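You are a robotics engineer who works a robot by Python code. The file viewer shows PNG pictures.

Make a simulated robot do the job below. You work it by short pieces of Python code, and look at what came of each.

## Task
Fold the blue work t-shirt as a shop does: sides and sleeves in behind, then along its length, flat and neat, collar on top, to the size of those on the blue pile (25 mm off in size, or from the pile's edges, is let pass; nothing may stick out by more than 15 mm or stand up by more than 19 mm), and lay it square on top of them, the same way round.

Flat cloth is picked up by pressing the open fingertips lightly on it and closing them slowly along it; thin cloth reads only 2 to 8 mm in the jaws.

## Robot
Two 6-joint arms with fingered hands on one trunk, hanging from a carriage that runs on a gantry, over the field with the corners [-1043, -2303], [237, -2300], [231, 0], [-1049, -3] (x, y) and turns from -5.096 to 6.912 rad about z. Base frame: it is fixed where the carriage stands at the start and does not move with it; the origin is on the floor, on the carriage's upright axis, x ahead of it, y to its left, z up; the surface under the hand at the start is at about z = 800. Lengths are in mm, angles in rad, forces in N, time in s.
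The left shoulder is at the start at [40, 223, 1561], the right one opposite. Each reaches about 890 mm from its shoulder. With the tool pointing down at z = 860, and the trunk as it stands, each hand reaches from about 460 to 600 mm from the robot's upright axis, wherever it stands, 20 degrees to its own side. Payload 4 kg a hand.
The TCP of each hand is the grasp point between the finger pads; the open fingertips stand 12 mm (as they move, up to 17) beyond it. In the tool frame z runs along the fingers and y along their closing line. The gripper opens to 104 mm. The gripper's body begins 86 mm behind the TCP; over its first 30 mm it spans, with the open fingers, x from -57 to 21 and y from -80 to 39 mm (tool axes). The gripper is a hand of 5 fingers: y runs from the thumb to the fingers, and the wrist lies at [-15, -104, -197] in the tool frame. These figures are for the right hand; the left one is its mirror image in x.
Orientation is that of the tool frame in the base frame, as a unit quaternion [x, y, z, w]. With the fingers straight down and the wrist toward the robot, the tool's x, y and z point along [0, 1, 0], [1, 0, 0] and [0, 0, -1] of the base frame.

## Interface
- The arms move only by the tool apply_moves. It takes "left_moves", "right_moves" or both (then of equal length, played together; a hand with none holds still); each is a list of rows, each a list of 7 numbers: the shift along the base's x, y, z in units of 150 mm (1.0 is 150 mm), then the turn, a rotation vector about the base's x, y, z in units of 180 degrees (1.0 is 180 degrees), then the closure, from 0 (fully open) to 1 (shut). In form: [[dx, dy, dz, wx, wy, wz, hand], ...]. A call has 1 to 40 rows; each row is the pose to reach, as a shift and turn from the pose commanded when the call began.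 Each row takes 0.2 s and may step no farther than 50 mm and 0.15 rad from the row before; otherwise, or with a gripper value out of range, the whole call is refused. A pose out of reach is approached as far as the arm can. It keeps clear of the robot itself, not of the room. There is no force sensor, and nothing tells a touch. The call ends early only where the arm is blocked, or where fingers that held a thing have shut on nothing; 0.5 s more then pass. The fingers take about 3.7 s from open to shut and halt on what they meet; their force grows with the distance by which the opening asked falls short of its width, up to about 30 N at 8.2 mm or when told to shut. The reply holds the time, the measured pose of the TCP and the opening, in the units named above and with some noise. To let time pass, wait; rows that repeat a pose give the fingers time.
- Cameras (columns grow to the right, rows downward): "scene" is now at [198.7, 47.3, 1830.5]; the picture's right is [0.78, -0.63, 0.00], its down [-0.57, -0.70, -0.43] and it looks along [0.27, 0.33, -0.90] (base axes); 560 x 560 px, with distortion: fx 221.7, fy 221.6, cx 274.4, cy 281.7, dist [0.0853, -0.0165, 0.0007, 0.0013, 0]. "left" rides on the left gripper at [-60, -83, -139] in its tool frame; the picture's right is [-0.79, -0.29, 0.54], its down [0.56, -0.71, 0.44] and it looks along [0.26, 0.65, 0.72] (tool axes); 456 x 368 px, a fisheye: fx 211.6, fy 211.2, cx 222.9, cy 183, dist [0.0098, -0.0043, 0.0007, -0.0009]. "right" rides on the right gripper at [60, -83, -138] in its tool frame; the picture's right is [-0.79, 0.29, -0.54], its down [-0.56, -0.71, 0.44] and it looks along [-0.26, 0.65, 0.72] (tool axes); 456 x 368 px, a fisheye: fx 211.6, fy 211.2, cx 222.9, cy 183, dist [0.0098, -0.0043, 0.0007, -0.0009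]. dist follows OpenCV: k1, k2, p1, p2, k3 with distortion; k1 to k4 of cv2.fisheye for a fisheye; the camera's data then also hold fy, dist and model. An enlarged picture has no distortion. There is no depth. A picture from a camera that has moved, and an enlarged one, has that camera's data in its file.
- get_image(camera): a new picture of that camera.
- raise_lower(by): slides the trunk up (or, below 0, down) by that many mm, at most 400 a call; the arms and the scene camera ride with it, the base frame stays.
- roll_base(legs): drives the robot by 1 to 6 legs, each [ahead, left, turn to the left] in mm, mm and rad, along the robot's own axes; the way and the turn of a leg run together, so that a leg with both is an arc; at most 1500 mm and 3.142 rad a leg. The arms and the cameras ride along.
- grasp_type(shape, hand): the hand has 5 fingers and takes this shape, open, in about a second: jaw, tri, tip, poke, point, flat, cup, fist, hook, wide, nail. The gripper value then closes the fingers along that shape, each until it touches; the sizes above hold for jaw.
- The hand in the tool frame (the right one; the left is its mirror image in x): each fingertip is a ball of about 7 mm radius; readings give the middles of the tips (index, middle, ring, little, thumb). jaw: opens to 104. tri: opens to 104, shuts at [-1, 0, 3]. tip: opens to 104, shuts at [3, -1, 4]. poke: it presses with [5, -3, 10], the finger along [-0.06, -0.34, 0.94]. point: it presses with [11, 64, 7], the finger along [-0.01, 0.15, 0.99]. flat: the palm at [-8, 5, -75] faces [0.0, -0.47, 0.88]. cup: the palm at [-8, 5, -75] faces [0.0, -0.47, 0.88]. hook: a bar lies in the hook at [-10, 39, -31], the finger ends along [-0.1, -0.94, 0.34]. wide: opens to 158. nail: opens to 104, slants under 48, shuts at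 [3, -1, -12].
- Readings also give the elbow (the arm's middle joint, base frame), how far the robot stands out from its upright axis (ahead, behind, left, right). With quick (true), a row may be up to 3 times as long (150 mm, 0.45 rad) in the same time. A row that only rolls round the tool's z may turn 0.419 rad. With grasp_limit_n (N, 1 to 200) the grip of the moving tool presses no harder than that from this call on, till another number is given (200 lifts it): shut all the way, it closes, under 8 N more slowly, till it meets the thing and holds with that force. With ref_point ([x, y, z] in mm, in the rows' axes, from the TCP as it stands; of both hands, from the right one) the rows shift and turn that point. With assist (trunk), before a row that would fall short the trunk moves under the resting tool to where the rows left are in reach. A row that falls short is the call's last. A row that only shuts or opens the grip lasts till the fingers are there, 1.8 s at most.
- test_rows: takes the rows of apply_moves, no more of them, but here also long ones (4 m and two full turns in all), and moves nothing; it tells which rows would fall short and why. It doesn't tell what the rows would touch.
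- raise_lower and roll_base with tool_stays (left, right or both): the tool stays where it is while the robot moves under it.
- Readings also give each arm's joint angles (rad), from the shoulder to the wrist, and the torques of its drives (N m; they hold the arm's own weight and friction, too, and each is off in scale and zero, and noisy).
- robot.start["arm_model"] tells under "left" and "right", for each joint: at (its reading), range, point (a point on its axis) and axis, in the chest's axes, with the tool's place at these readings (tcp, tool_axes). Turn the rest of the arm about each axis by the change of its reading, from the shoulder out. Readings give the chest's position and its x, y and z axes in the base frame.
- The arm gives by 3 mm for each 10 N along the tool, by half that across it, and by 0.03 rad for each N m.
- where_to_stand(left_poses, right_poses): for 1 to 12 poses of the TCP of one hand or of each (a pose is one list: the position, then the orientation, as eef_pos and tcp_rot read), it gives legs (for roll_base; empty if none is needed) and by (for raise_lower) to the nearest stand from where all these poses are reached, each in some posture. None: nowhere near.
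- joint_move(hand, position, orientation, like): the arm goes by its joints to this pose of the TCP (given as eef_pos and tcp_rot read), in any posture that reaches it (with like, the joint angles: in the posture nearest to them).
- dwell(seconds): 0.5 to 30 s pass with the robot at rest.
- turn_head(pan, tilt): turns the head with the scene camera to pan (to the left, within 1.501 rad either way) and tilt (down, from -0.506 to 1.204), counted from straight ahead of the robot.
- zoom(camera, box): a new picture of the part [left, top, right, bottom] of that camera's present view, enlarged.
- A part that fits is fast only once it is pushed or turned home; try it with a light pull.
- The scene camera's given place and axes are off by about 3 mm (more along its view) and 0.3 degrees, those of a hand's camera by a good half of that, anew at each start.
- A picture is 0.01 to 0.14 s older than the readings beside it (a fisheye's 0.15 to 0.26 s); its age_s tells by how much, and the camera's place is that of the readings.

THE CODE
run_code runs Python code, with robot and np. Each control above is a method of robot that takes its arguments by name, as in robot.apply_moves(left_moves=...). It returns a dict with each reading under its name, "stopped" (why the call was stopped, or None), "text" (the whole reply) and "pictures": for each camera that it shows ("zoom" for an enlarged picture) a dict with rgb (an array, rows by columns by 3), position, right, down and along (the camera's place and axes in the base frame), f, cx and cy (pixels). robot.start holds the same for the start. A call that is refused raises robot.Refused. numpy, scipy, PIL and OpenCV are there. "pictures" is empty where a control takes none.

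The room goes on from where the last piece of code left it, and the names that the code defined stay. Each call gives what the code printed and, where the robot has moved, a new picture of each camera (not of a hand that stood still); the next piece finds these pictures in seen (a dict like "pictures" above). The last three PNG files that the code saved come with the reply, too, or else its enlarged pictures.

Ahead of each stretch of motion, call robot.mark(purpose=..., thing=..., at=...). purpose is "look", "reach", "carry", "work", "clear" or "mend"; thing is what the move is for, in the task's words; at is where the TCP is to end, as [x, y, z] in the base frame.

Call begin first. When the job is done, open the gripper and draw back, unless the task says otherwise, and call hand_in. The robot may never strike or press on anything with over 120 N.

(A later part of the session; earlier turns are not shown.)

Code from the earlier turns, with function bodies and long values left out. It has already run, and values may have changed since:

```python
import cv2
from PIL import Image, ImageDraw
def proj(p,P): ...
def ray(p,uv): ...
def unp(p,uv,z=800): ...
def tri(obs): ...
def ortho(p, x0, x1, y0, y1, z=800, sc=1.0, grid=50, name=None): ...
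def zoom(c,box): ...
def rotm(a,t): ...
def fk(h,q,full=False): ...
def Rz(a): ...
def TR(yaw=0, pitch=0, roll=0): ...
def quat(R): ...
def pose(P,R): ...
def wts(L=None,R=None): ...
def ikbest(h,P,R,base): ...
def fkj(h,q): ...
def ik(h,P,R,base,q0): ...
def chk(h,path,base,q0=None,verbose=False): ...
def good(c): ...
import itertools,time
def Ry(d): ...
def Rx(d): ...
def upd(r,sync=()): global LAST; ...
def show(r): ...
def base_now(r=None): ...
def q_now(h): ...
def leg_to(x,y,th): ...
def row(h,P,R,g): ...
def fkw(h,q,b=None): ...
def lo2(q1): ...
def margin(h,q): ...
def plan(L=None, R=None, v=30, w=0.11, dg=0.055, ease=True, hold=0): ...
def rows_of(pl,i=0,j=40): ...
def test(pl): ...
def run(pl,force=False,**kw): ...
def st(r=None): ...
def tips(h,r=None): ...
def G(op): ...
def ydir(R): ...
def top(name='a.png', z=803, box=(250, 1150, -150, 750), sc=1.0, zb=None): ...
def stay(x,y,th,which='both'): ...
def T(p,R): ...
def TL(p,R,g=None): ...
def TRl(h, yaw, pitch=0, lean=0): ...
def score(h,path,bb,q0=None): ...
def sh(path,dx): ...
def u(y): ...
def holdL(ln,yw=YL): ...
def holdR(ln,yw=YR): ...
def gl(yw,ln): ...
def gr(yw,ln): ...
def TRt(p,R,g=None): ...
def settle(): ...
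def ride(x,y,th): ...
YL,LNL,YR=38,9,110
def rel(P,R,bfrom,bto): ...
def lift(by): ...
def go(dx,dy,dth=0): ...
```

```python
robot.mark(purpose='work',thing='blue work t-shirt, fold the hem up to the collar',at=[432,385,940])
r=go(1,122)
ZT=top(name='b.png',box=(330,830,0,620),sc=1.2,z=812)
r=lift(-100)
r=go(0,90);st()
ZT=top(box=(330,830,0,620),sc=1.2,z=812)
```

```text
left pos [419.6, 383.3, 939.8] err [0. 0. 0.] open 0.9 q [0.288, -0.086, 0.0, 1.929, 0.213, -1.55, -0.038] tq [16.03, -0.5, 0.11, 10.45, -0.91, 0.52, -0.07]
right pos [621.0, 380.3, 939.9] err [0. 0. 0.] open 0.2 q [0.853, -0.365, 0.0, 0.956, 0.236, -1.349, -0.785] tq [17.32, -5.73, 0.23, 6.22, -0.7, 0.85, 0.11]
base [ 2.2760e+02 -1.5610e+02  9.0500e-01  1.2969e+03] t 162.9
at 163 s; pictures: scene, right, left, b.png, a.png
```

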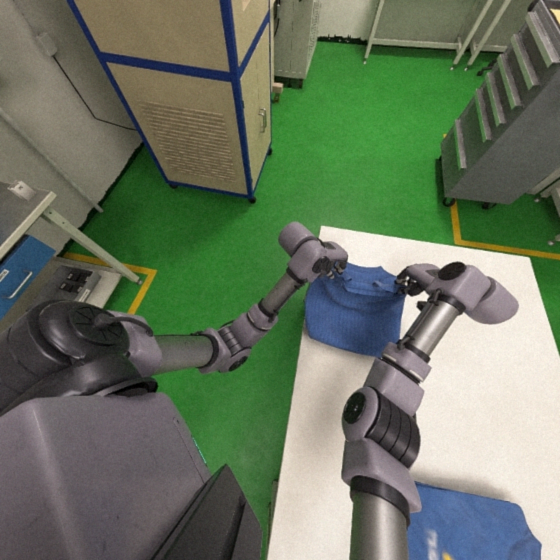

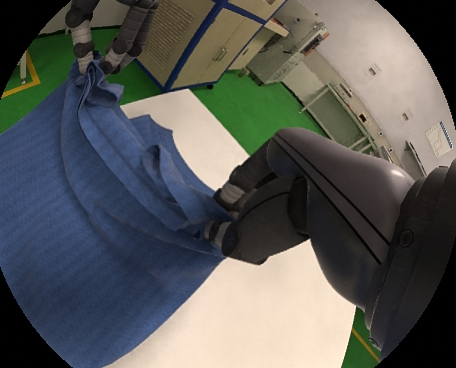

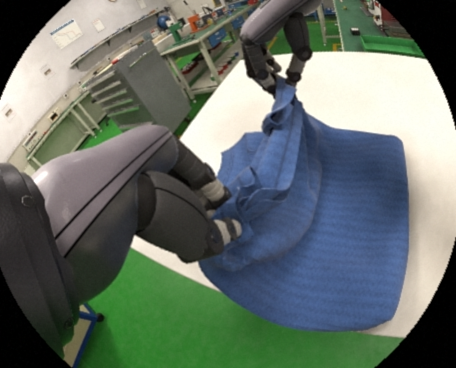

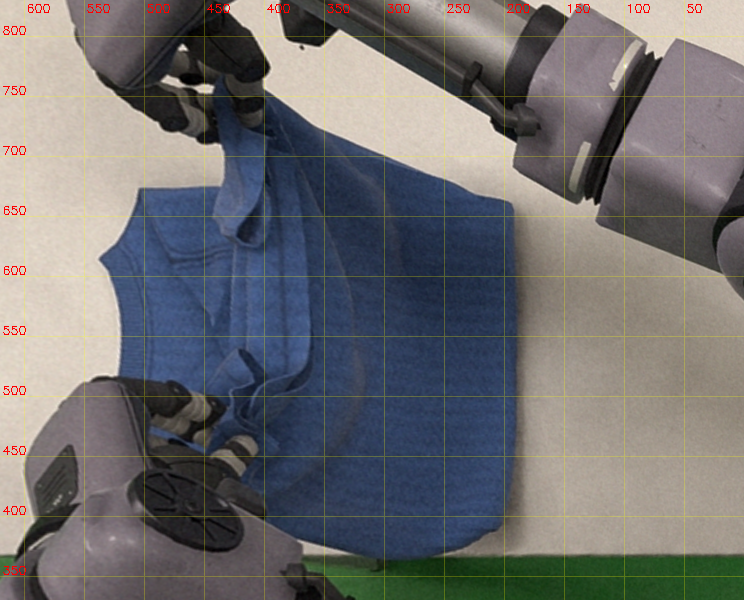

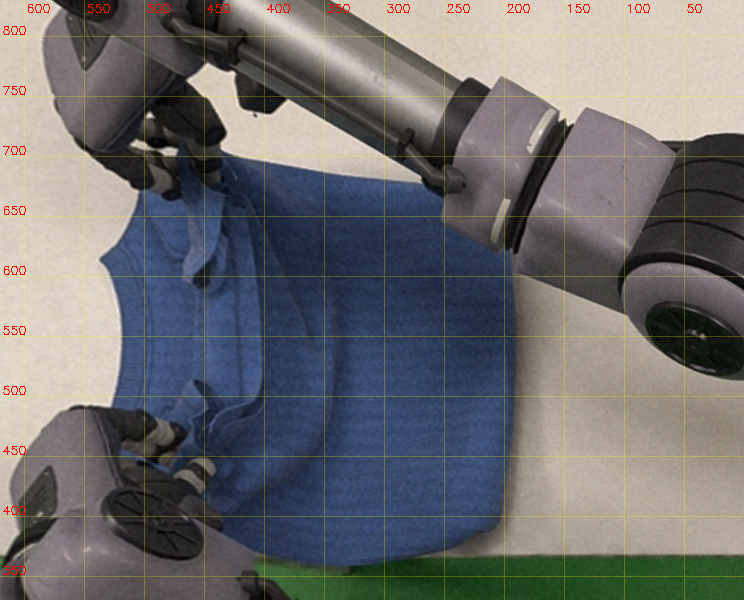

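```python
zs=zoom('scene',[295,245,415,365]);b_=zoom('left',[190,120,430,360]);a=zoom('right',[0,60,260,320])
Image.fromarray(np.hstack([b_['rgb'],a['rgb']])).save('b.png');Image.fromarray(zs['rgb']).save('c.png')
# near edge of the upper layer: match by height
def edge_map(p,z,box,sc=2):
    return ortho(p,*box,z=z,sc=sc,grid=50)
box=(320,520,150,480)
ims=[np.vstack([edge_map(zs,z,box,1.4),edge_map(seen['left'],z,box,1.4)]) for z in (812,835,860)]
Image.fromarray(np.hstack(ims)).save('a.png')
```

```text
at 163 s; pictures: b.png, c.png, a.png
```

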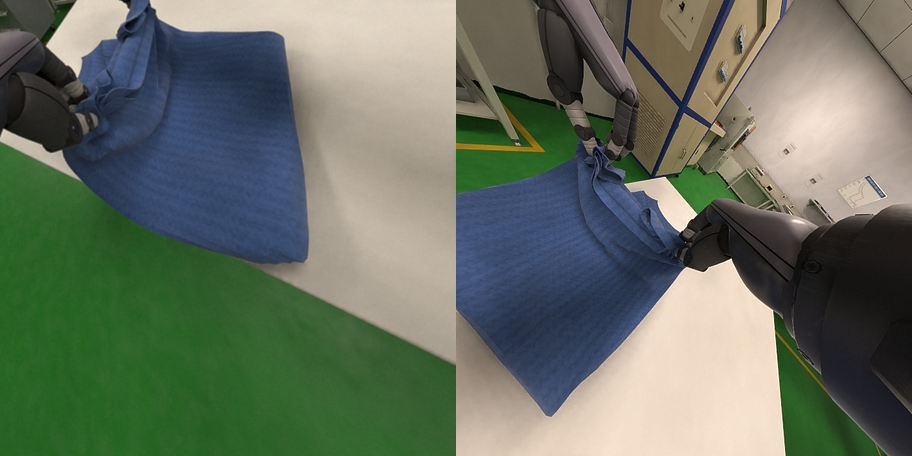

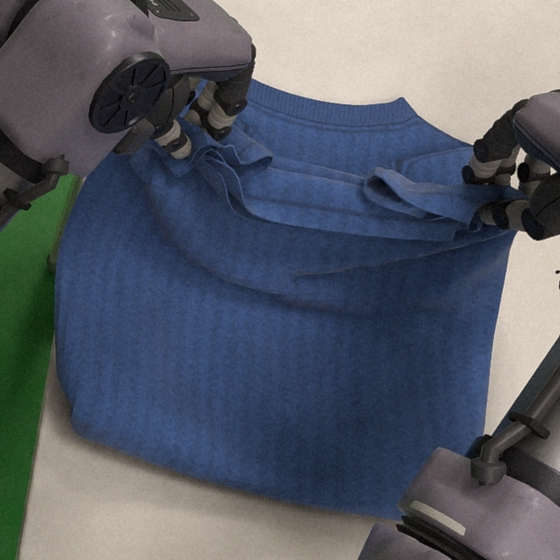

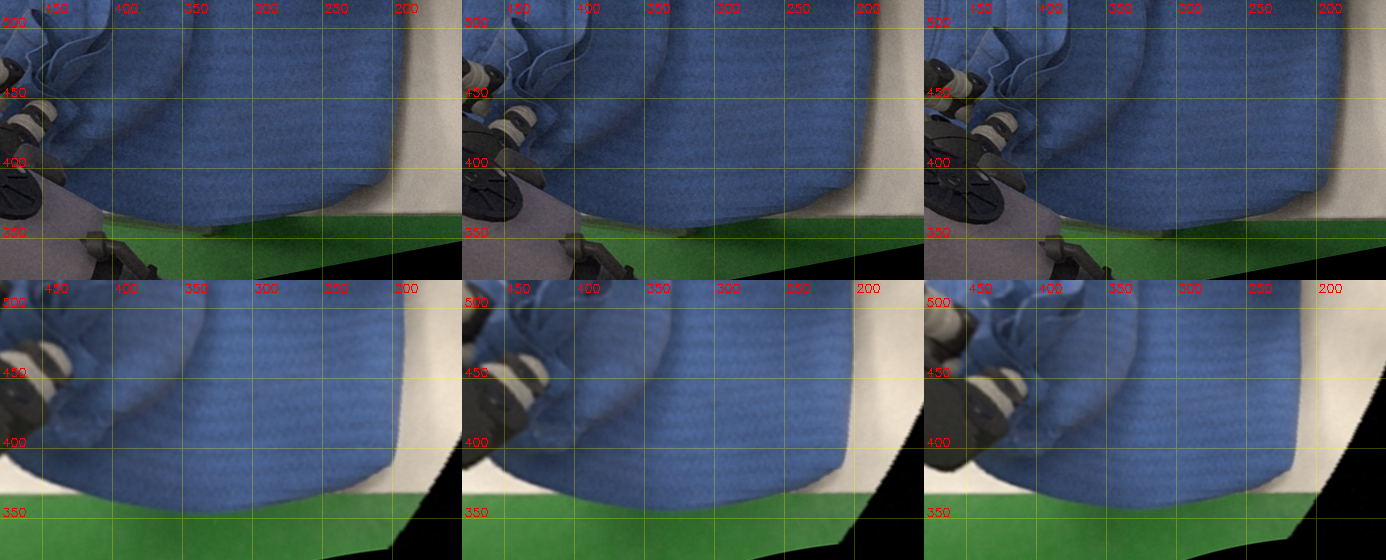

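```python
pl=plan(L=[((464,386,942),TRl('left',YL+2,3,16),None)],R=[((640,378,942),TR(YR,2),None)],v=10);print(test(pl))
r=run(pl);st()
ZT=top(box=(330,830,0,620),sc=1.3,z=820)
```

```text
['every row is in reach']
left pos [464.1, 385.6, 941.7] err [ 0.1 -0.4 -0.3] open 0.9 q [0.372, -0.145, 0.0, 1.803, 0.209, -1.518, -0.049] tq [18.25, -2.13, 0.21, 10.87, -0.54, 0.86, -0.04]
right pos [639.6, 377.9, 941.6] err [-0.4 -0.1 -0.4] open 0.2 q [0.885, -0.328, 0.0, 0.922, 0.274, -1.346, -0.801] tq [16.55, -5.4, -0.07, 6.3, -0.17, 0.65, 0.1]
base [ 2.2760e+02 -1.5610e+02  9.0500e-01  1.2968e+03] t 164.6
at 165 s; pictures: scene, right, left, a.png
```

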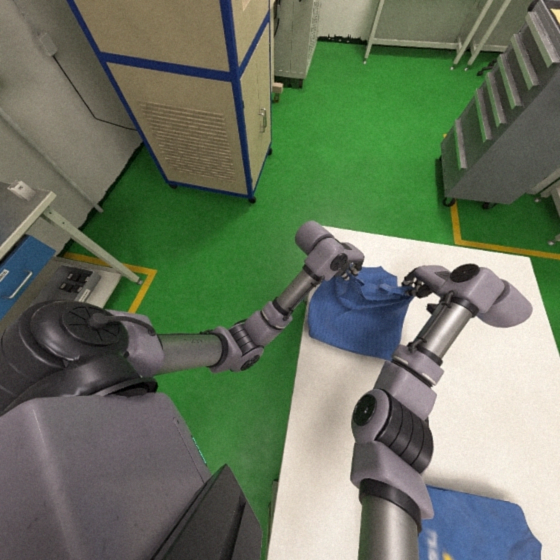

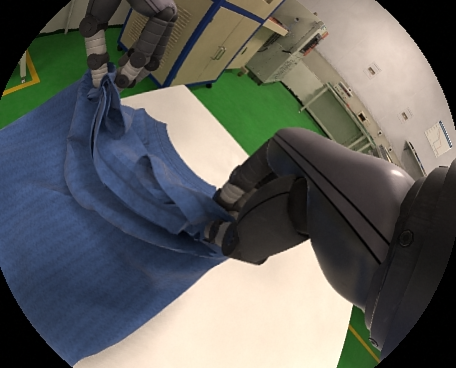

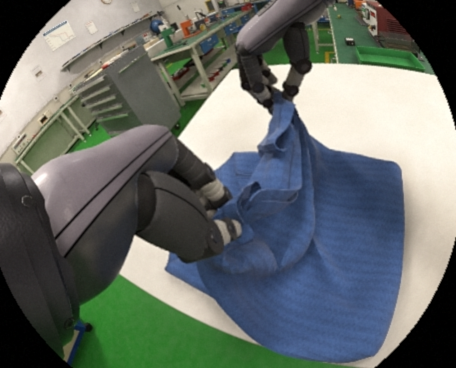

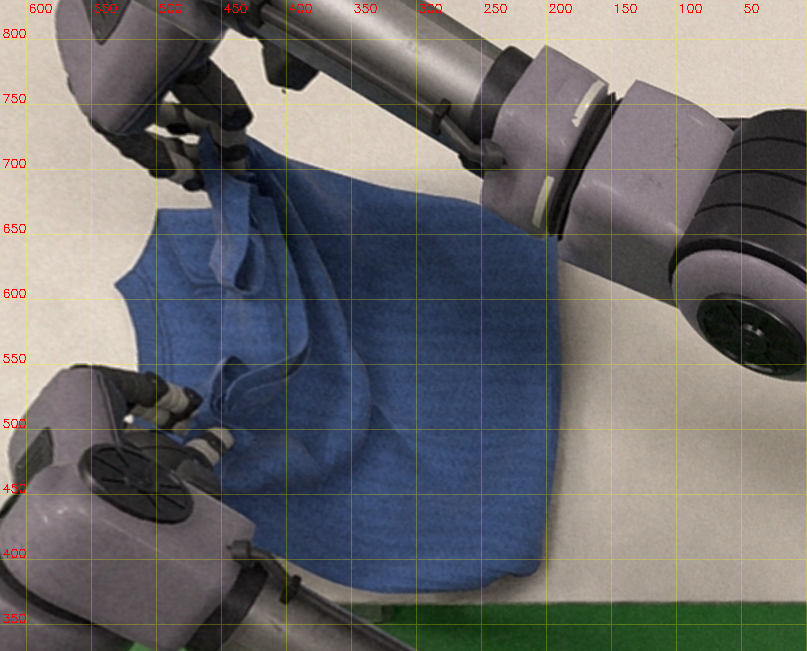

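```python
robot.mark(purpose='work',thing='blue work t-shirt, lay the hem down at the collar',at=[474,472,843])
r=lift(-58)
r=go(0,62);st()
pl=plan(L=[((474,472,843),TRl('left',YL+2,0,15),None)],R=[((642,455,843),TR(YR,0),None)],v=10);print(test(pl))
r=run(pl);st()
ZT=top(box=(330,830,100,620),sc=1.5,z=818)
```

```text
left pos [463.7, 447.2, 883.9] err [0. 0. 0.] open 0.9 q [0.374, -0.14, 0.0, 1.803, 0.22, -1.52, -0.047] tq [18.16, -1.94, -0.08, 10.7, -0.54, 0.78, -0.02]
right pos [639.7, 439.6, 883.4] err [0. 0. 0.] open 0.2 q [0.885, -0.328, 0.0, 0.918, 0.274, -1.344, -0.801] tq [16.79, -6.1, -0.27, 6.72, -0.22, 0.68, 0.28]
base [ 2.2730e+02 -9.4200e+01  9.0400e-01  1.2392e+03] t 167.5
['every row is in reach']
left pos [473.5, 472.6, 843.3] err [-0.5  0.6  0.3] open 0.9 q [0.422, -0.11, 0.0, 1.602, 0.229, -1.414, -0.073] tq [18.75, -1.75, 0.25, 11.53, -0.7, 0.82, 0.0]
right pos [641.7, 455.5, 843.4] err [-0.3  0.5  0.4] open 0.2 q [1.007, -0.316, 0.0, 0.571, 0.302, -1.138, -0.845] tq [16.67, -4.4, 0.05, 6.73, -0.31, 0.53, 0.04]
base [ 2.2720e+02 -9.3600e+01  9.0400e-01  1.2392e+03] t 169.1
at 169 s; pictures: scene, right, left, a.png
```

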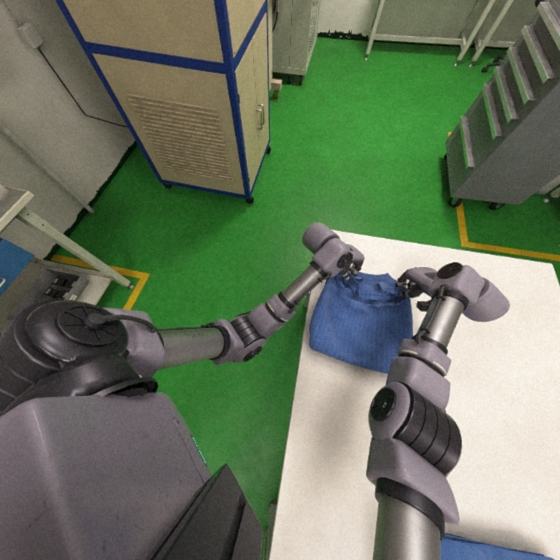

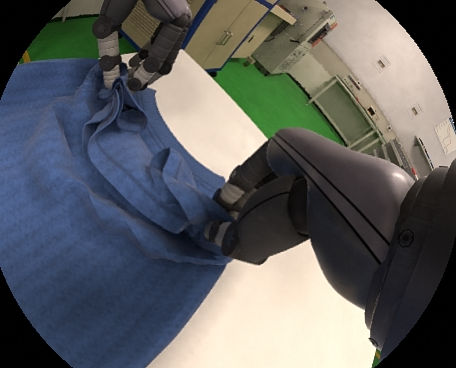

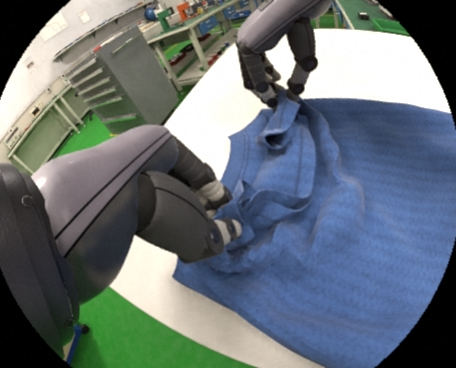

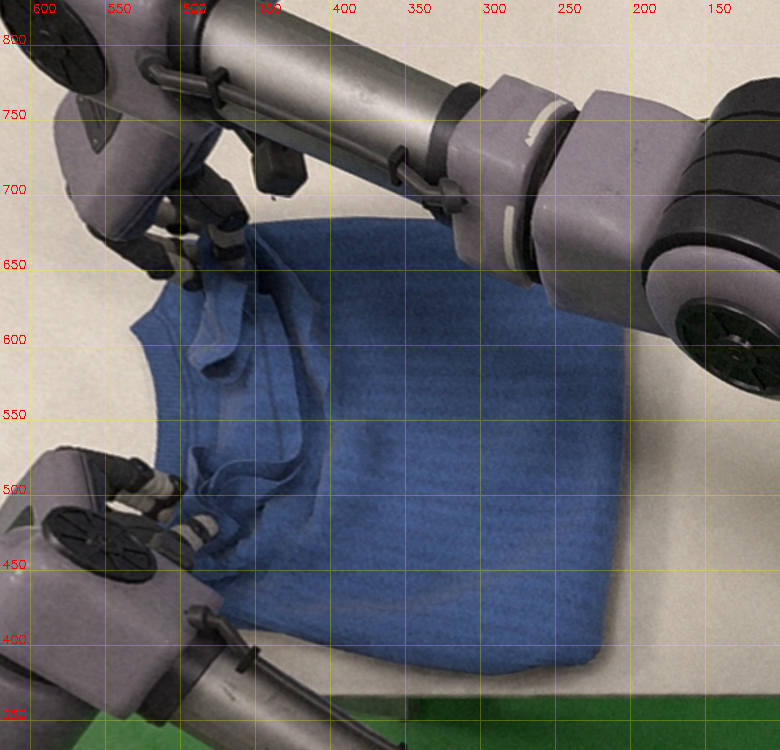

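```python
robot.mark(purpose='mend',thing='blue work t-shirt, lift the hem half to lay it anew',at=[470,172,1095])
pl=plan(L=[((472,446,885),TRl('left',YL,3,17),None)],R=[((625,434,885),TR(YR+4,3),None)],v=14);print(test(pl))
r=run(pl)
r=go(0,-150);r=lift(210);r=go(-2,-124);st()
ZT=top(box=(330,830,0,620),sc=1.2,z=812)
```

```text
['every row is in reach']
left pos [467.5, 171.1, 1094.7] err [0. 0. 0.] open 0.9 q [0.391, -0.138, 0.0, 1.778, 0.255, -1.524, -0.063] tq [18.07, -1.87, -0.05, 10.92, -0.46, 0.75, 0.01]
right pos [620.7, 159.3, 1094.7] err [0. 0. 0.] open 0.2 q [0.853, -0.339, 0.0, 0.983, 0.302, -1.4, -0.859] tq [16.25, -6.08, -0.85, 6.98, -0.18, 0.51, 0.32]
base [ 2.2400e+02 -3.6960e+02  9.0700e-01  1.4489e+03] t 177.3
at 177 s; pictures: scene, right, left, a.png
```

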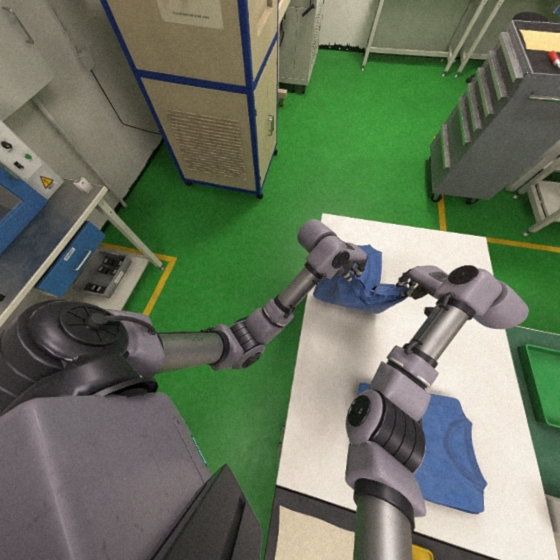

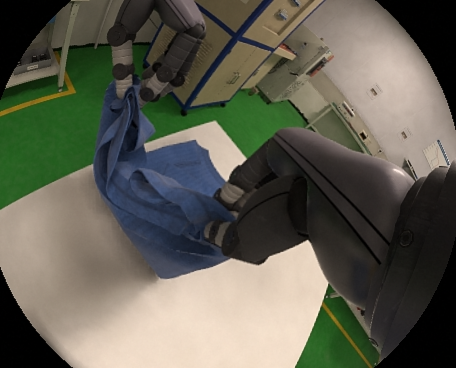

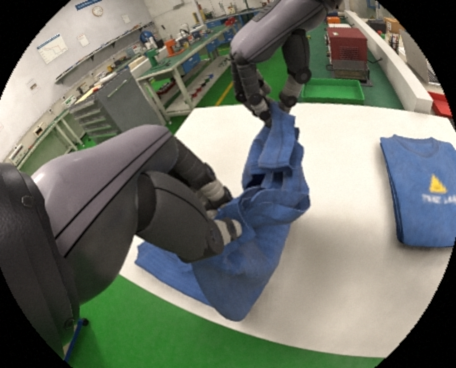

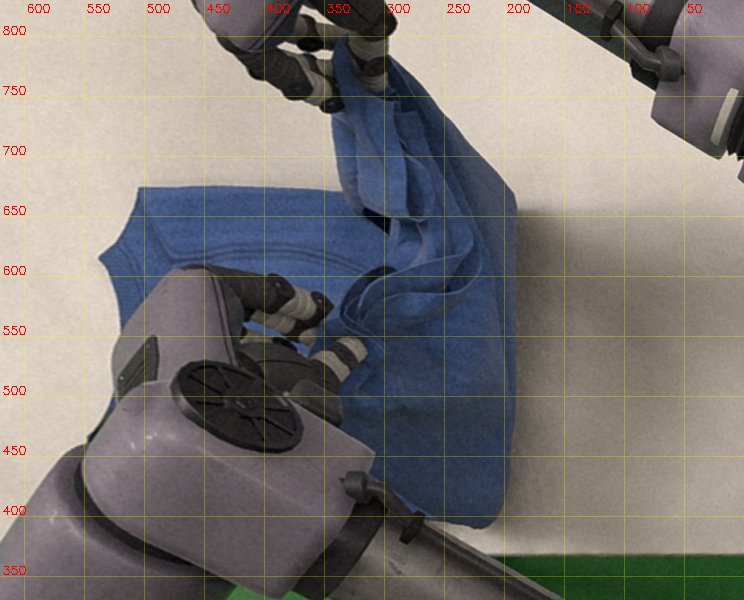

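```python
robot.mark(purpose='work',thing='blue work t-shirt, fold the hem up to the collar',at=[472,378,935])
r=lift(-60);r=go(3,113)
ZT=top(name='b.png',box=(330,830,0,620),sc=1.2,z=812)
r=lift(-100);r=go(1,92);st()
ZT=top(box=(330,830,0,620),sc=1.2,z=812)
```

```text
left pos [471.1, 372.3, 934.5] err [0. 0. 0.] open 0.9 q [0.391, -0.138, 0.0, 1.777, 0.255, -1.524, -0.063] tq [18.19, -2.0, 0.2, 10.94, -0.52, 0.81, -0.04]
right pos [624.2, 360.1, 935.1] err [0. 0. 0.] open 0.2 q [0.853, -0.339, 0.0, 0.984, 0.3, -1.401, -0.859] tq [16.51, -6.33, -0.35, 5.87, -0.22, 0.59, 0.13]
base [ 2.2580e+02 -1.6740e+02  9.0300e-01  1.2891e+03] t 184.0
at 184 s; pictures: scene, right, left, b.png, a.png
```

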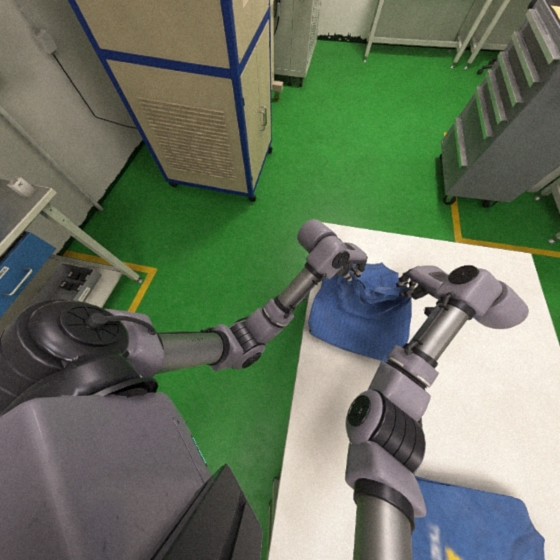

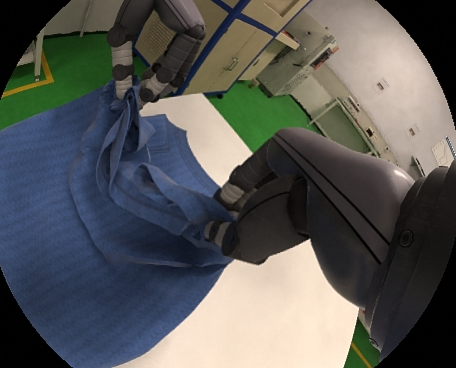

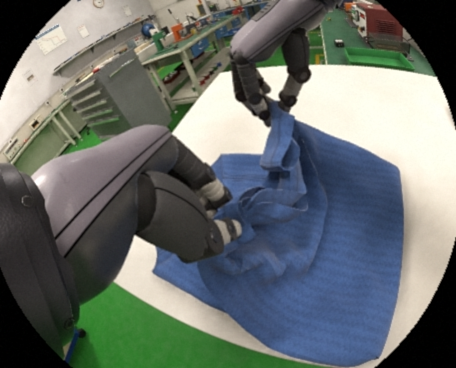

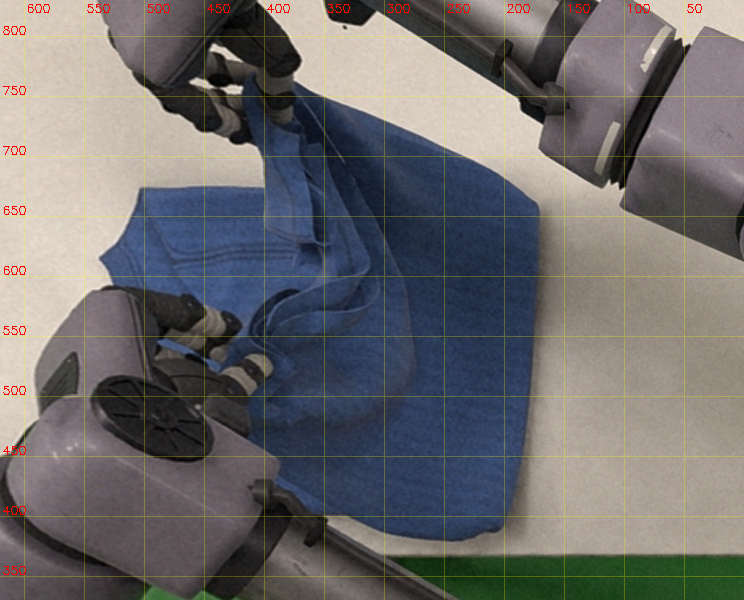

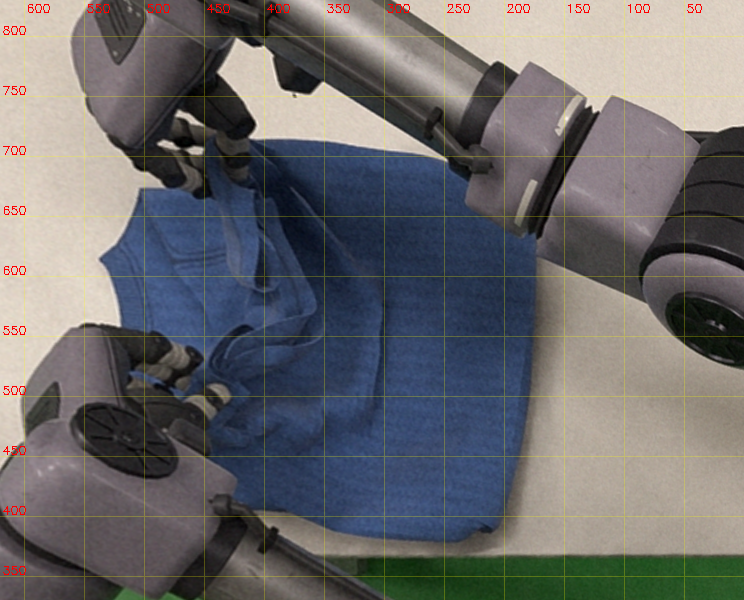

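```python
robot.mark(purpose='work',thing='blue work t-shirt, lay the hem down at the collar',at=[468,438,843])
r=lift(-50);r=go(1,55);st()
pl=plan(L=[((466,438,845),TRl('left',YL+2,0,13),None)],R=[((644,432,845),TR(YR,0),None)],v=9);print(test(pl))
r=run(pl);st()
ZT=top(box=(330,830,100,620),sc=1.5,z=815)
```

```text
left pos [471.4, 427.1, 884.8] err [0. 0. 0.] open 0.9 q [0.391, -0.138, 0.0, 1.777, 0.253, -1.522, -0.063] tq [18.5, -2.25, 0.13, 10.79, -0.42, 0.8, -0.03]
right pos [624.5, 415.1, 885.4] err [0. 0. 0.] open 0.2 q [0.853, -0.339, 0.0, 0.983, 0.302, -1.4, -0.859] tq [16.1, -5.93, 0.0, 6.15, -0.06, 0.6, 0.19]
base [ 2.2670e+02 -1.1330e+02  9.0500e-01  1.2394e+03] t 187.0
['every row is in reach']
left pos [465.8, 437.7, 845.1] err [-0.2 -0.3  0.1] open 0.9 q [0.38, -0.147, 0.0, 1.672, 0.168, -1.443, -0.089] tq [18.26, -2.31, 0.01, 11.51, -0.68, 0.65, -0.04]
right pos [644.3, 431.7, 844.9] err [ 0.3 -0.3 -0.1] open 0.2 q [0.984, -0.312, 0.0, 0.618, 0.297, -1.168, -0.846] tq [17.27, -5.8, 0.66, 6.12, -0.51, 0.62, 0.15]
base [ 2.2670e+02 -1.1320e+02  9.0500e-01  1.2394e+03] t 188.8
at 189 s; pictures: scene, right, left, a.png
```

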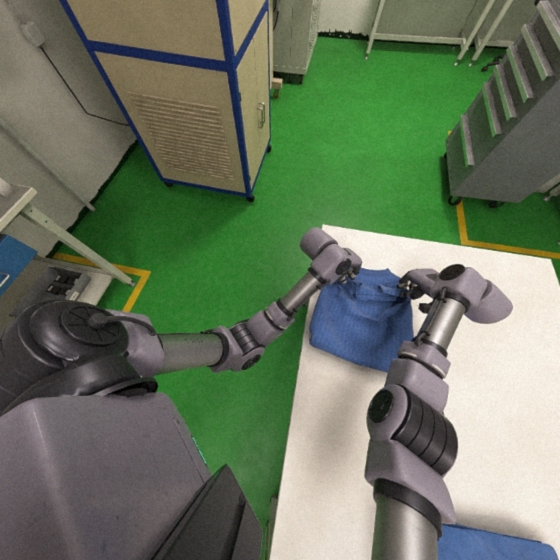

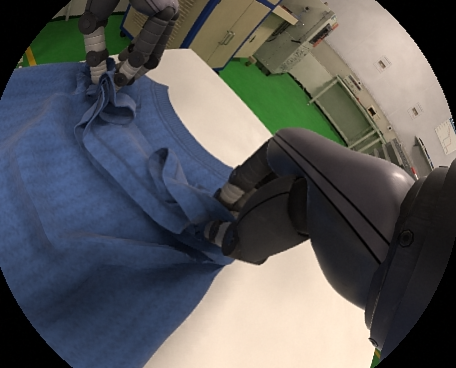

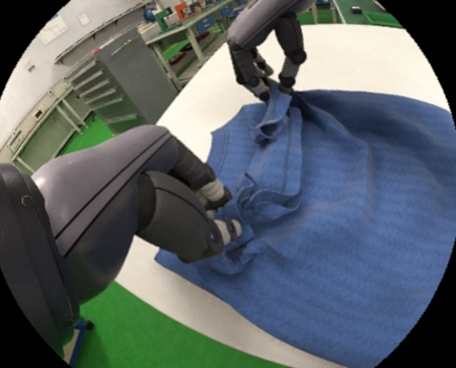

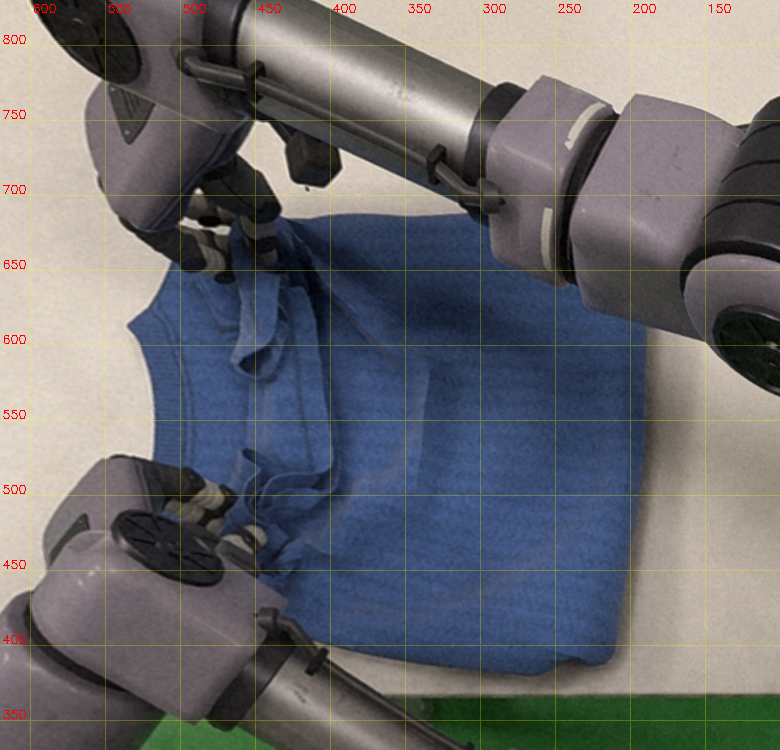

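```python
robot.mark(purpose='clear',thing='blue work t-shirt, hem',at=[466,442,885])
r=run(plan(L=[((464,442,845),None,G(34))],R=[((645,438,845),None,G(34))],ease=False,hold=1))
pl=plan(L=[((458,440,890),TRl('left',YL+2,3,15),None)],R=[((648,432,890),TR(YR,2),None)],v=14);print(test(pl))
r=run(pl);st()
ZT=top(box=(350,730,160,600),sc=2,z=820)
```

```text
['every row is in reach']
left pos [458.4, 439.7, 889.8] err [ 0.4 -0.3 -0.2] open 33.6 q [0.393, -0.115, 0.0, 1.794, 0.23, -1.524, -0.049] tq [18.05, -1.03, 0.01, 10.69, -0.41, 0.87, 0.03]
right pos [648.2, 431.5, 890.2] err [ 0.2 -0.5  0.2] open 33.1 q [0.956, -0.314, 0.0, 0.81, 0.3, -1.302, -0.808] tq [17.78, -4.26, -0.13, 6.15, -0.14, 0.65, 0.17]
base [ 2.2670e+02 -1.1340e+02  9.0500e-01  1.2394e+03] t 192.1
at 192 s; pictures: scene, right, left, a.png
```

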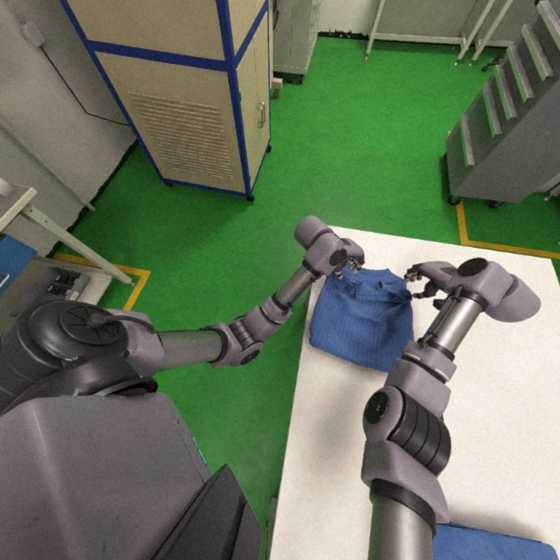

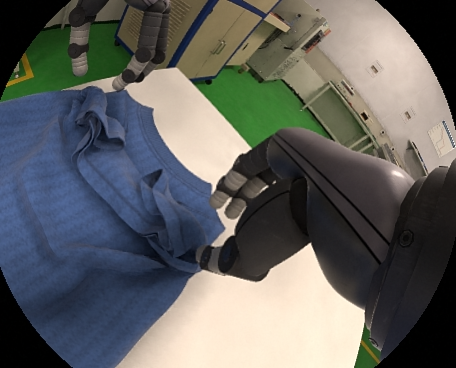

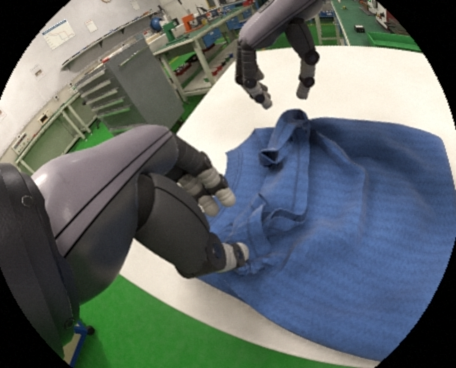

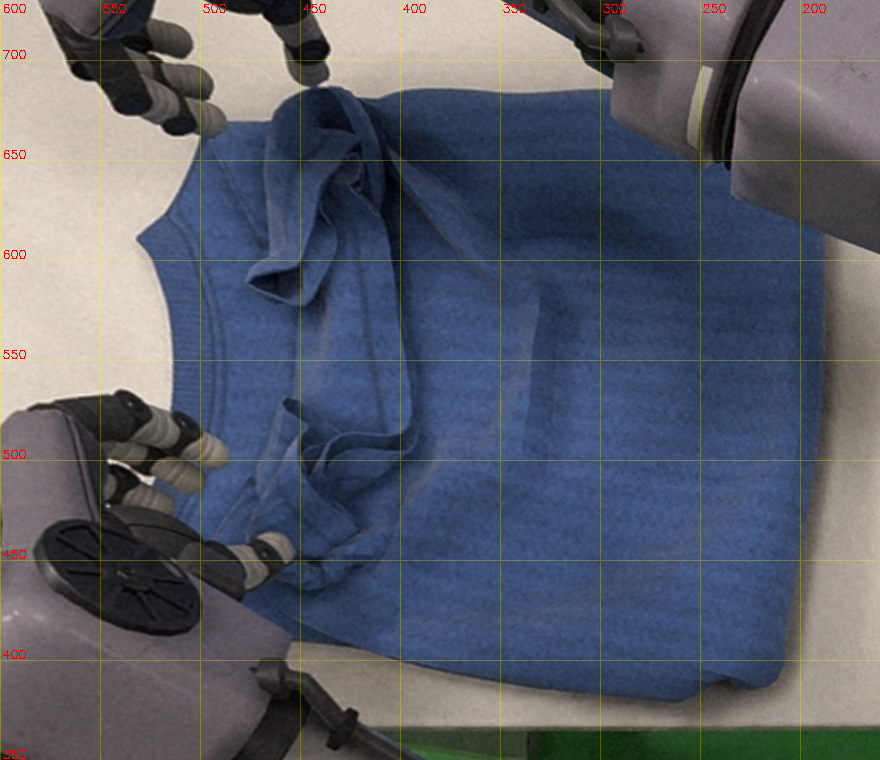

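```python
zs=zoom('scene',[325,255,420,350]);b_=zoom('left',[200,90,400,290]);a=zoom('right',[50,80,250,280])
Image.fromarray(np.hstack([b_['rgb'],a['rgb']])).save('b.png');Image.fromarray(zs['rgb']).save('c.png')
```

```text
at 192 s; pictures: b.png, c.png
```

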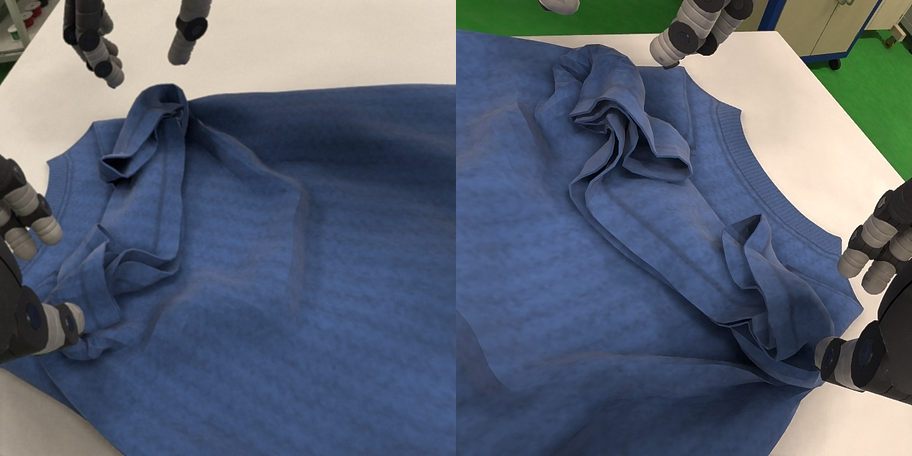

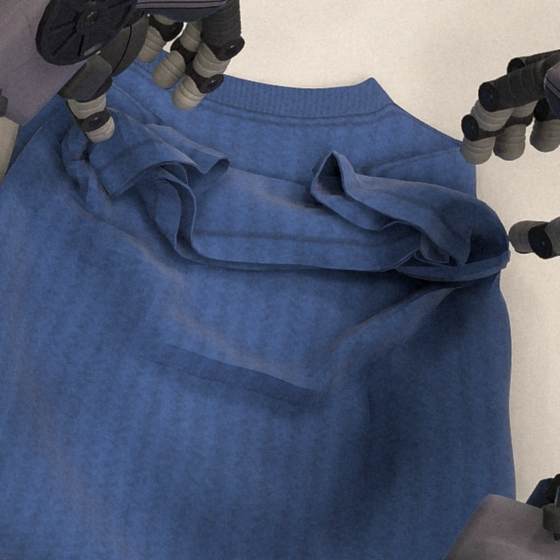

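```python
def sweep_path(h,pin,d,ops,dz,zpin):
    # pin: xy of the pinning tip; d: sweep direction in deg; left pins with the fingers, right with the thumb
    out=[]
    for op,z in zip(ops,dz):
        sep=op+14
        if h=='right':
            Rm=TR(d,np.degrees(np.arcsin((z+0.8)/sep)));tip=np.array([0,-sep/2,3.0])
        else:
            Rm=TR(d+180,-np.degrees(np.arcsin((z-0.8)/sep)));tip=np.array([0,sep/2,3.8])
        out.append((np.array([pin[0],pin[1],zpin])-Rm@tip,Rm,G(op)))
    return out
ops=(20,60,104);dz=(3,7,5)
SL=sweep_path('left',(462,372),104,ops,dz,817);SR=sweep_path('right',(632,352),88,ops,dz,817)
res=[]
for by,th in itertools.product((-150,-113,-70,-30,-5),np.arange(0.8,1.25,0.04)):
    bb=(227,by,round(float(th),2),1239)
    l=score('left',[x[:2] for x in SL]+[(SL[-1][0]+55*u(104),SL[-1][1])],bb,q_now('left'));r_=score('right',[x[:2] for x in SR]+[(SR[-1][0]+60*u(88),SR[-1][1])],bb,q_now('right'))
    res.append((round(min(l,r_),2),bb,round(l,2),round(r_,2)))
res.sort(key=lambda x:-x[0]);print(*res[:8],sep='\n')
```

```text
(np.float64(-0.12), (227, -70, 1.08, 1239), np.float64(-0.12), np.float64(0.01))
(np.float64(-0.12), (227, -70, 1.12, 1239), np.float64(-0.12), np.float64(0.05))
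(np.float64(-0.13), (227, -113, 0.96, 1239), np.float64(-0.13), np.float64(-0.09))
(np.float64(-0.18), (227, -113, 1.0, 1239), np.float64(-0.18), np.float64(-0.06))
(np.float64(-0.19), (227, -70, 1.04, 1239), np.float64(-0.19), np.float64(-0.03))
(np.float64(-0.24), (227, -113, 1.04, 1239), np.float64(-0.24), np.float64(-0.03))
(np.float64(-0.26), (227, -70, 1.0, 1239), np.float64(-0.26), np.float64(-0.07))
(np.float64(-0.27), (227, -113, 0.88, 1239), np.float64(-0.27), np.float64(-0.05))
at 192 s; pictures: none, as the robot has not moved
```

```python
for bb in [(227,-113,0.905,1239),(227,-70,1.12,1239)]:
    print(bb);chk('left',[x[:2] for x in SL],bb,q_now('left'),True);chk('right',[x[:2] for x in SR],bb,q_now('right'),True)
```

```text
(227, -113, 0.905, 1239)
left [458. 388. 822.] [ 0.8  -0.16  0.93  0.42 -2.01 -1.95] 22.5 elb [ 283.  229. 1023.] wr [ 464.  492. 1012.]
left [453. 407. 824.] [ 0.83 -0.14  0.9   0.42 -2.01 -1.98] 17.1 elb [ 281.  240. 1030.] wr [ 458.  506. 1019.]
left [448. 429. 823.] [ 0.89 -0.08  0.79  0.5  -2.01 -2.01] 7.3 elb [ 275.  263. 1046.] wr [ 444.  533. 1019.]
right [633. 369. 822.] [ 0.51 -0.39  1.31  0.03 -1.18 -0.56] 0.3 elb [436.   4. 976.] wr [ 643.  242. 1006.]
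right [633. 388. 824.] [ 0.57 -0.39  1.21  0.02 -1.14 -0.53] 0.0 elb [445.  17. 988.] wr [ 644.  263. 1009.]
right [634. 411. 823.] [ 0.68 -0.4   1.02 -0.01 -1.1  -0.47] 0.0 elb [ 461.   39. 1012.] wr [ 645.  296. 1015.]
(227, -70, 1.12, 1239)
left [458. 388. 822.] [ 0.82 -0.4   0.84  0.29 -2.01 -2.02] 12.2 elb [ 274.  231. 1044.] wr [ 447.  497. 1018.]
left [453. 407. 824.] [ 0.82 -0.4   0.85  0.24 -2.01 -2.03] 2.6 elb [ 275.  231. 1045.] wr [ 445.  499. 1028.]
left [448. 429. 823.] [ 0.92 -0.35  0.68  0.33 -1.95 -2.06] 0.1 elb [ 269.  261. 1068.] wr [ 439.  527. 1024.]
right [633. 369. 822.] [ 0.28 -0.14  1.73  0.16 -1.31 -0.41] 0.0 elb [457.   0. 920.] wr [ 643.  242. 1006.]
right [633. 388. 824.] [ 0.34 -0.15  1.65  0.14 -1.3  -0.41] 0.0 elb [459.  18. 928.] wr [ 644.  263. 1009.]
right [634. 411. 823.] [ 0.43 -0.17  1.53  0.1  -1.31 -0.39] 0.0 elb [465.  45. 943.] wr [ 645.  296. 1015.]
at 192 s; pictures: none, as the robot has not moved
```

```python
def sweep_path(pin,d,ops,dz,zpin):
    out=[]
    for op,z in zip(ops,dz):
        sep=op+14;Rm=TR(d,np.degrees(np.arcsin((z+0.8)/sep)));tip=np.array([0,-sep/2,3.0])
        out.append((np.array([pin[0],pin[1],zpin])-Rm@tip,Rm,G(op)))
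    return out
SW=[sweep_path((545,352),88,ops,dz,818),sweep_path((640,385),85,ops,dz,817),sweep_path((462,385),102,ops,dz,817)]
path=[]
for S in SW: path+=[x[:2] for x in S]+[(S[-1][0]+[0,60,0],S[-1][1])]
res=[]
for bx,by,th in itertools.product((120,170,227),(-60,-5),np.arange(0.0,0.6,0.1)):
    bb=(bx,by,round(float(th),2),1239)
    res.append((round(float(score('left',path,bb,q_now('left'))),2),bb))
res.sort(key=lambda x:-x[0]);print(*res[:8],sep='\n')
chk('left',path,res[0][1],q_now('left'),True)
```

```text
(0.08, (120, -60, 0.1, 1239))
(0.07, (227, -60, 0.2, 1239))
(0.06, (170, -60, 0.2, 1239))
(0.05, (120, -60, 0.2, 1239))
(0.05, (170, -60, 0.1, 1239))
(0.04, (227, -60, 0.1, 1239))
(0.01, (120, -60, 0.0, 1239))
(0.01, (120, -5, 0.1, 1239))
left [546. 369. 823.] [ 0.21 -0.02  1.64 -0.78 -1.68  1.28] 0.0 elb [239. 169. 909.] wr [ 526.  243. 1007.]
left [546. 388. 825.] [ 0.22  0.04  1.64 -0.71 -1.69  1.28] 0.0 elb [240. 189. 910.] wr [ 527.  264. 1010.]
left [547. 411. 824.] [ 0.24  0.12  1.64 -0.57 -1.72  1.28] 0.0 elb [242. 219. 914.] wr [ 528.  297. 1016.]
left [547. 471. 824.] [ 0.25  0.28  1.58 -0.41 -1.68  1.3 ] 0.0 elb [239. 272. 926.] wr [ 528.  357. 1016.]
left [641. 401. 822.] [ 0.47  0.04  1.25 -0.71 -1.55  1.32] 0.0 elb [319. 197. 947.] wr [ 616.  277. 1006.]
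left [643. 421. 824.] [ 0.49  0.08  1.23 -0.66 -1.54  1.31] 0.0 elb [322. 212. 951.] wr [ 617.  298. 1009.]
left [645. 444. 823.] [ 0.52  0.14  1.2  -0.55 -1.54  1.29] 0.0 elb [328. 233. 959.] wr [ 620.  331. 1015.]
left [645. 504. 823.] [ 0.57  0.25  1.09 -0.45 -1.46  1.27] 0.1 elb [333. 271. 974.] wr [ 620.  391. 1015.]
left [459. 401. 822.] [ 0.06  0.11  1.82 -0.69 -1.88  1.45] 0.0 elb [184. 207. 899.] wr [ 470.  275. 1006.]
left [454. 421. 824.] [ 0.05  0.18  1.83 -0.61 -1.9   1.47] 0.0 elb [179. 231. 902.] wr [ 466.  296. 1009.]
left [450. 442. 823.] [ 0.03  0.29  1.85 -0.43 -1.92  1.52] 0.0 elb [169. 267. 910.] wr [ 459.  328. 1015.]
left [450. 502. 823.] [ 0.03  0.47  1.79 -0.23 -1.87  1.59] 0.1 elb [160. 326. 934.] wr [ 459.  388. 1015.]
at 192 s; pictures: none, as the robot has not moved
```

```python
robot.mark(purpose='reach',thing='blue work t-shirt, turned-back hem',at=[546,369,823])
b=base_now();r=go(170-b[0],-70-b[1],0.15-b[2]);st()
S=SW[0]
pl=plan(L=[((620,300,895),TR(40,8),None),(S[0][0]+[0,0,45],TR(86,10),S[0][2]),(S[0][0]+[0,0,6],S[0][1],None),(S[0][0]+[0,0,1],S[0][1],None)],
        R=[((740,-120,920),TR(45,20),None),((640,-230,930),TR(25,30),None),(None,None,None),(None,None,None)],v=30);print(test(pl))
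r=run(pl);st();print(tips('left').round(1).tolist())
```

```text
left pos [718.6, 173.1, 890.1] err [0. 0. 0.] open 33.6 q [0.393, -0.113, 0.0, 1.794, 0.23, -1.524, -0.049] tq [17.54, -1.15, -0.1, 10.9, -0.37, 0.84, 0.01]
right pos [851.1, 36.5, 890.3] err [0. 0. 0.] open 33.1 q [0.956, -0.314, 0.0, 0.808, 0.302, -1.3, -0.808] tq [17.0, -5.61, -0.13, 6.75, -0.41, 0.61, 0.12]
base [ 1.7040e+02 -7.0300e+01  1.4800e-01  1.2394e+03] t 194.6
['every row is in reach']
left pos [545.2, 368.0, 823.8] err [-0.4 -0.5 -0.1] open 20.5 q [0.108, -0.037, 0.0, 1.775, -0.787, -1.669, 1.223] tq [12.87, -0.13, 0.15, 10.37, -1.7, 0.3, -0.03]
right pos [640.1, -230.5, 929.9] err [ 0.1 -0.5 -0.1] open 33.1 q [-0.248, 0.094, 0.0, 2.457, 0.321, -1.054, -0.18] tq [3.79, 1.18, 0.18, 5.21, -0.47, 1.21, 0.19]
base [ 1.7030e+02 -7.0500e+01  1.4800e-01  1.2395e+03] t 198.7
[[552.9, 385.1, 821.6], [535.3, 385.7, 821.7], [518.6, 386.7, 826.1], [498.9, 385.8, 837.4], [544.9, 350.5, 818.6]]
at 199 s; pictures: scene, right, left
```

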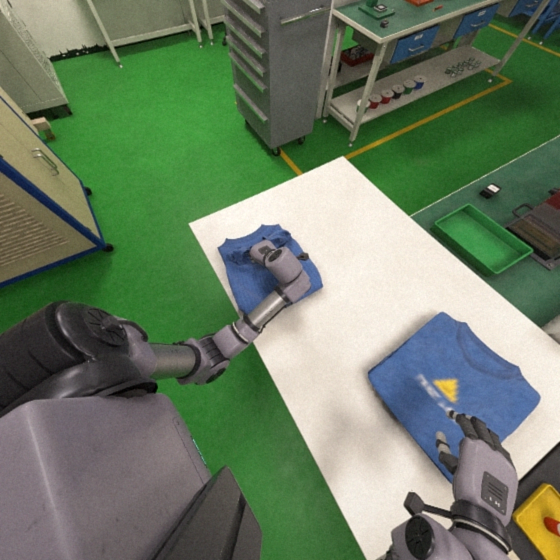

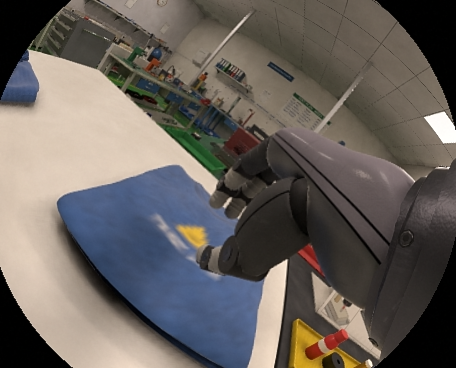

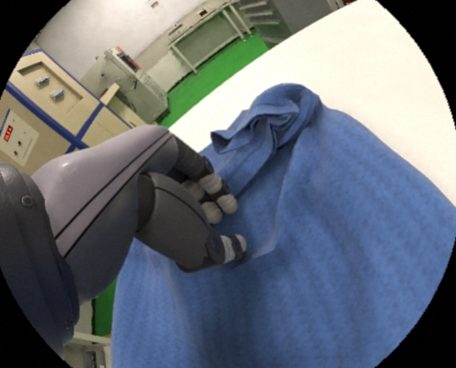

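```python
robot.mark(purpose='work',thing='blue work t-shirt, smooth the hem',at=[547,411,821])
S=sweep_path((545,351),88,(20,45,75,104),(5,6.5,6.5,5),815)
r=run(plan(L=[S[0]],v=3));st();print(tips('left').round(1).tolist())
r=run(plan(L=S[1:],dg=0.05,ease=False,hold=1));st();print(tips('left').round(1).tolist())
zs=zoom('scene',[205,205,325,325]);b_=zoom('left',[100,30,350,280])
Image.fromarray(np.hstack([cv2.resize(b_['rgb'],(560,560)),zs['rgb']])).save('b.png')
```

```text
left pos [545.9, 367.0, 822.1] err [ 0.3 -0.2  1.2] open 19.1 q [0.098, -0.065, 0.0, 1.747, -0.869, -1.62, 1.241] tq [11.71, -0.82, 0.11, 8.65, -1.27, 0.2, 0.02]
right pos [640.0, -230.4, 929.8] err [ 0.  -0.4 -0.2] open 33.1 q [-0.248, 0.094, 0.0, 2.457, 0.321, -1.054, -0.18] tq [3.12, 2.08, -0.1, 6.0, -0.54, 1.29, 0.22]
base [ 1.7020e+02 -7.0500e+01  1.4700e-01  1.2395e+03] t 199.5
[[553.6, 384.2, 820.9], [536.0, 384.8, 821.0], [519.3, 385.6, 825.5], [499.7, 384.1, 836.9], [545.3, 350.2, 816.4]]
left pos [546.8, 409.2, 820.6] err [-0.3 -0.5 -0.3] open 96.1 q [0.138, 0.12, 0.0, 1.756, -0.567, -1.721, 1.243] tq [12.62, 2.27, 0.05, 10.08, -1.91, 0.28, 0.04]
right pos [640.0, -230.3, 929.8] err [ 0.  -0.3 -0.2] open 33.1 q [-0.248, 0.094, 0.0, 2.457, 0.321, -1.056, -0.18] tq [3.42, 1.5, -0.36, 6.58, -0.69, 1.24, 0.1]
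base [ 1.7020e+02 -7.0500e+01  1.4700e-01  1.2394e+03] t 203.5
[[559.4, 466.6, 820.3], [538.6, 468.4, 819.5], [517.2, 468.9, 821.8], [493.6, 464.6, 841.8], [544.1, 344.0, 818.3]]
at 204 s; pictures: scene, left, b.png
```

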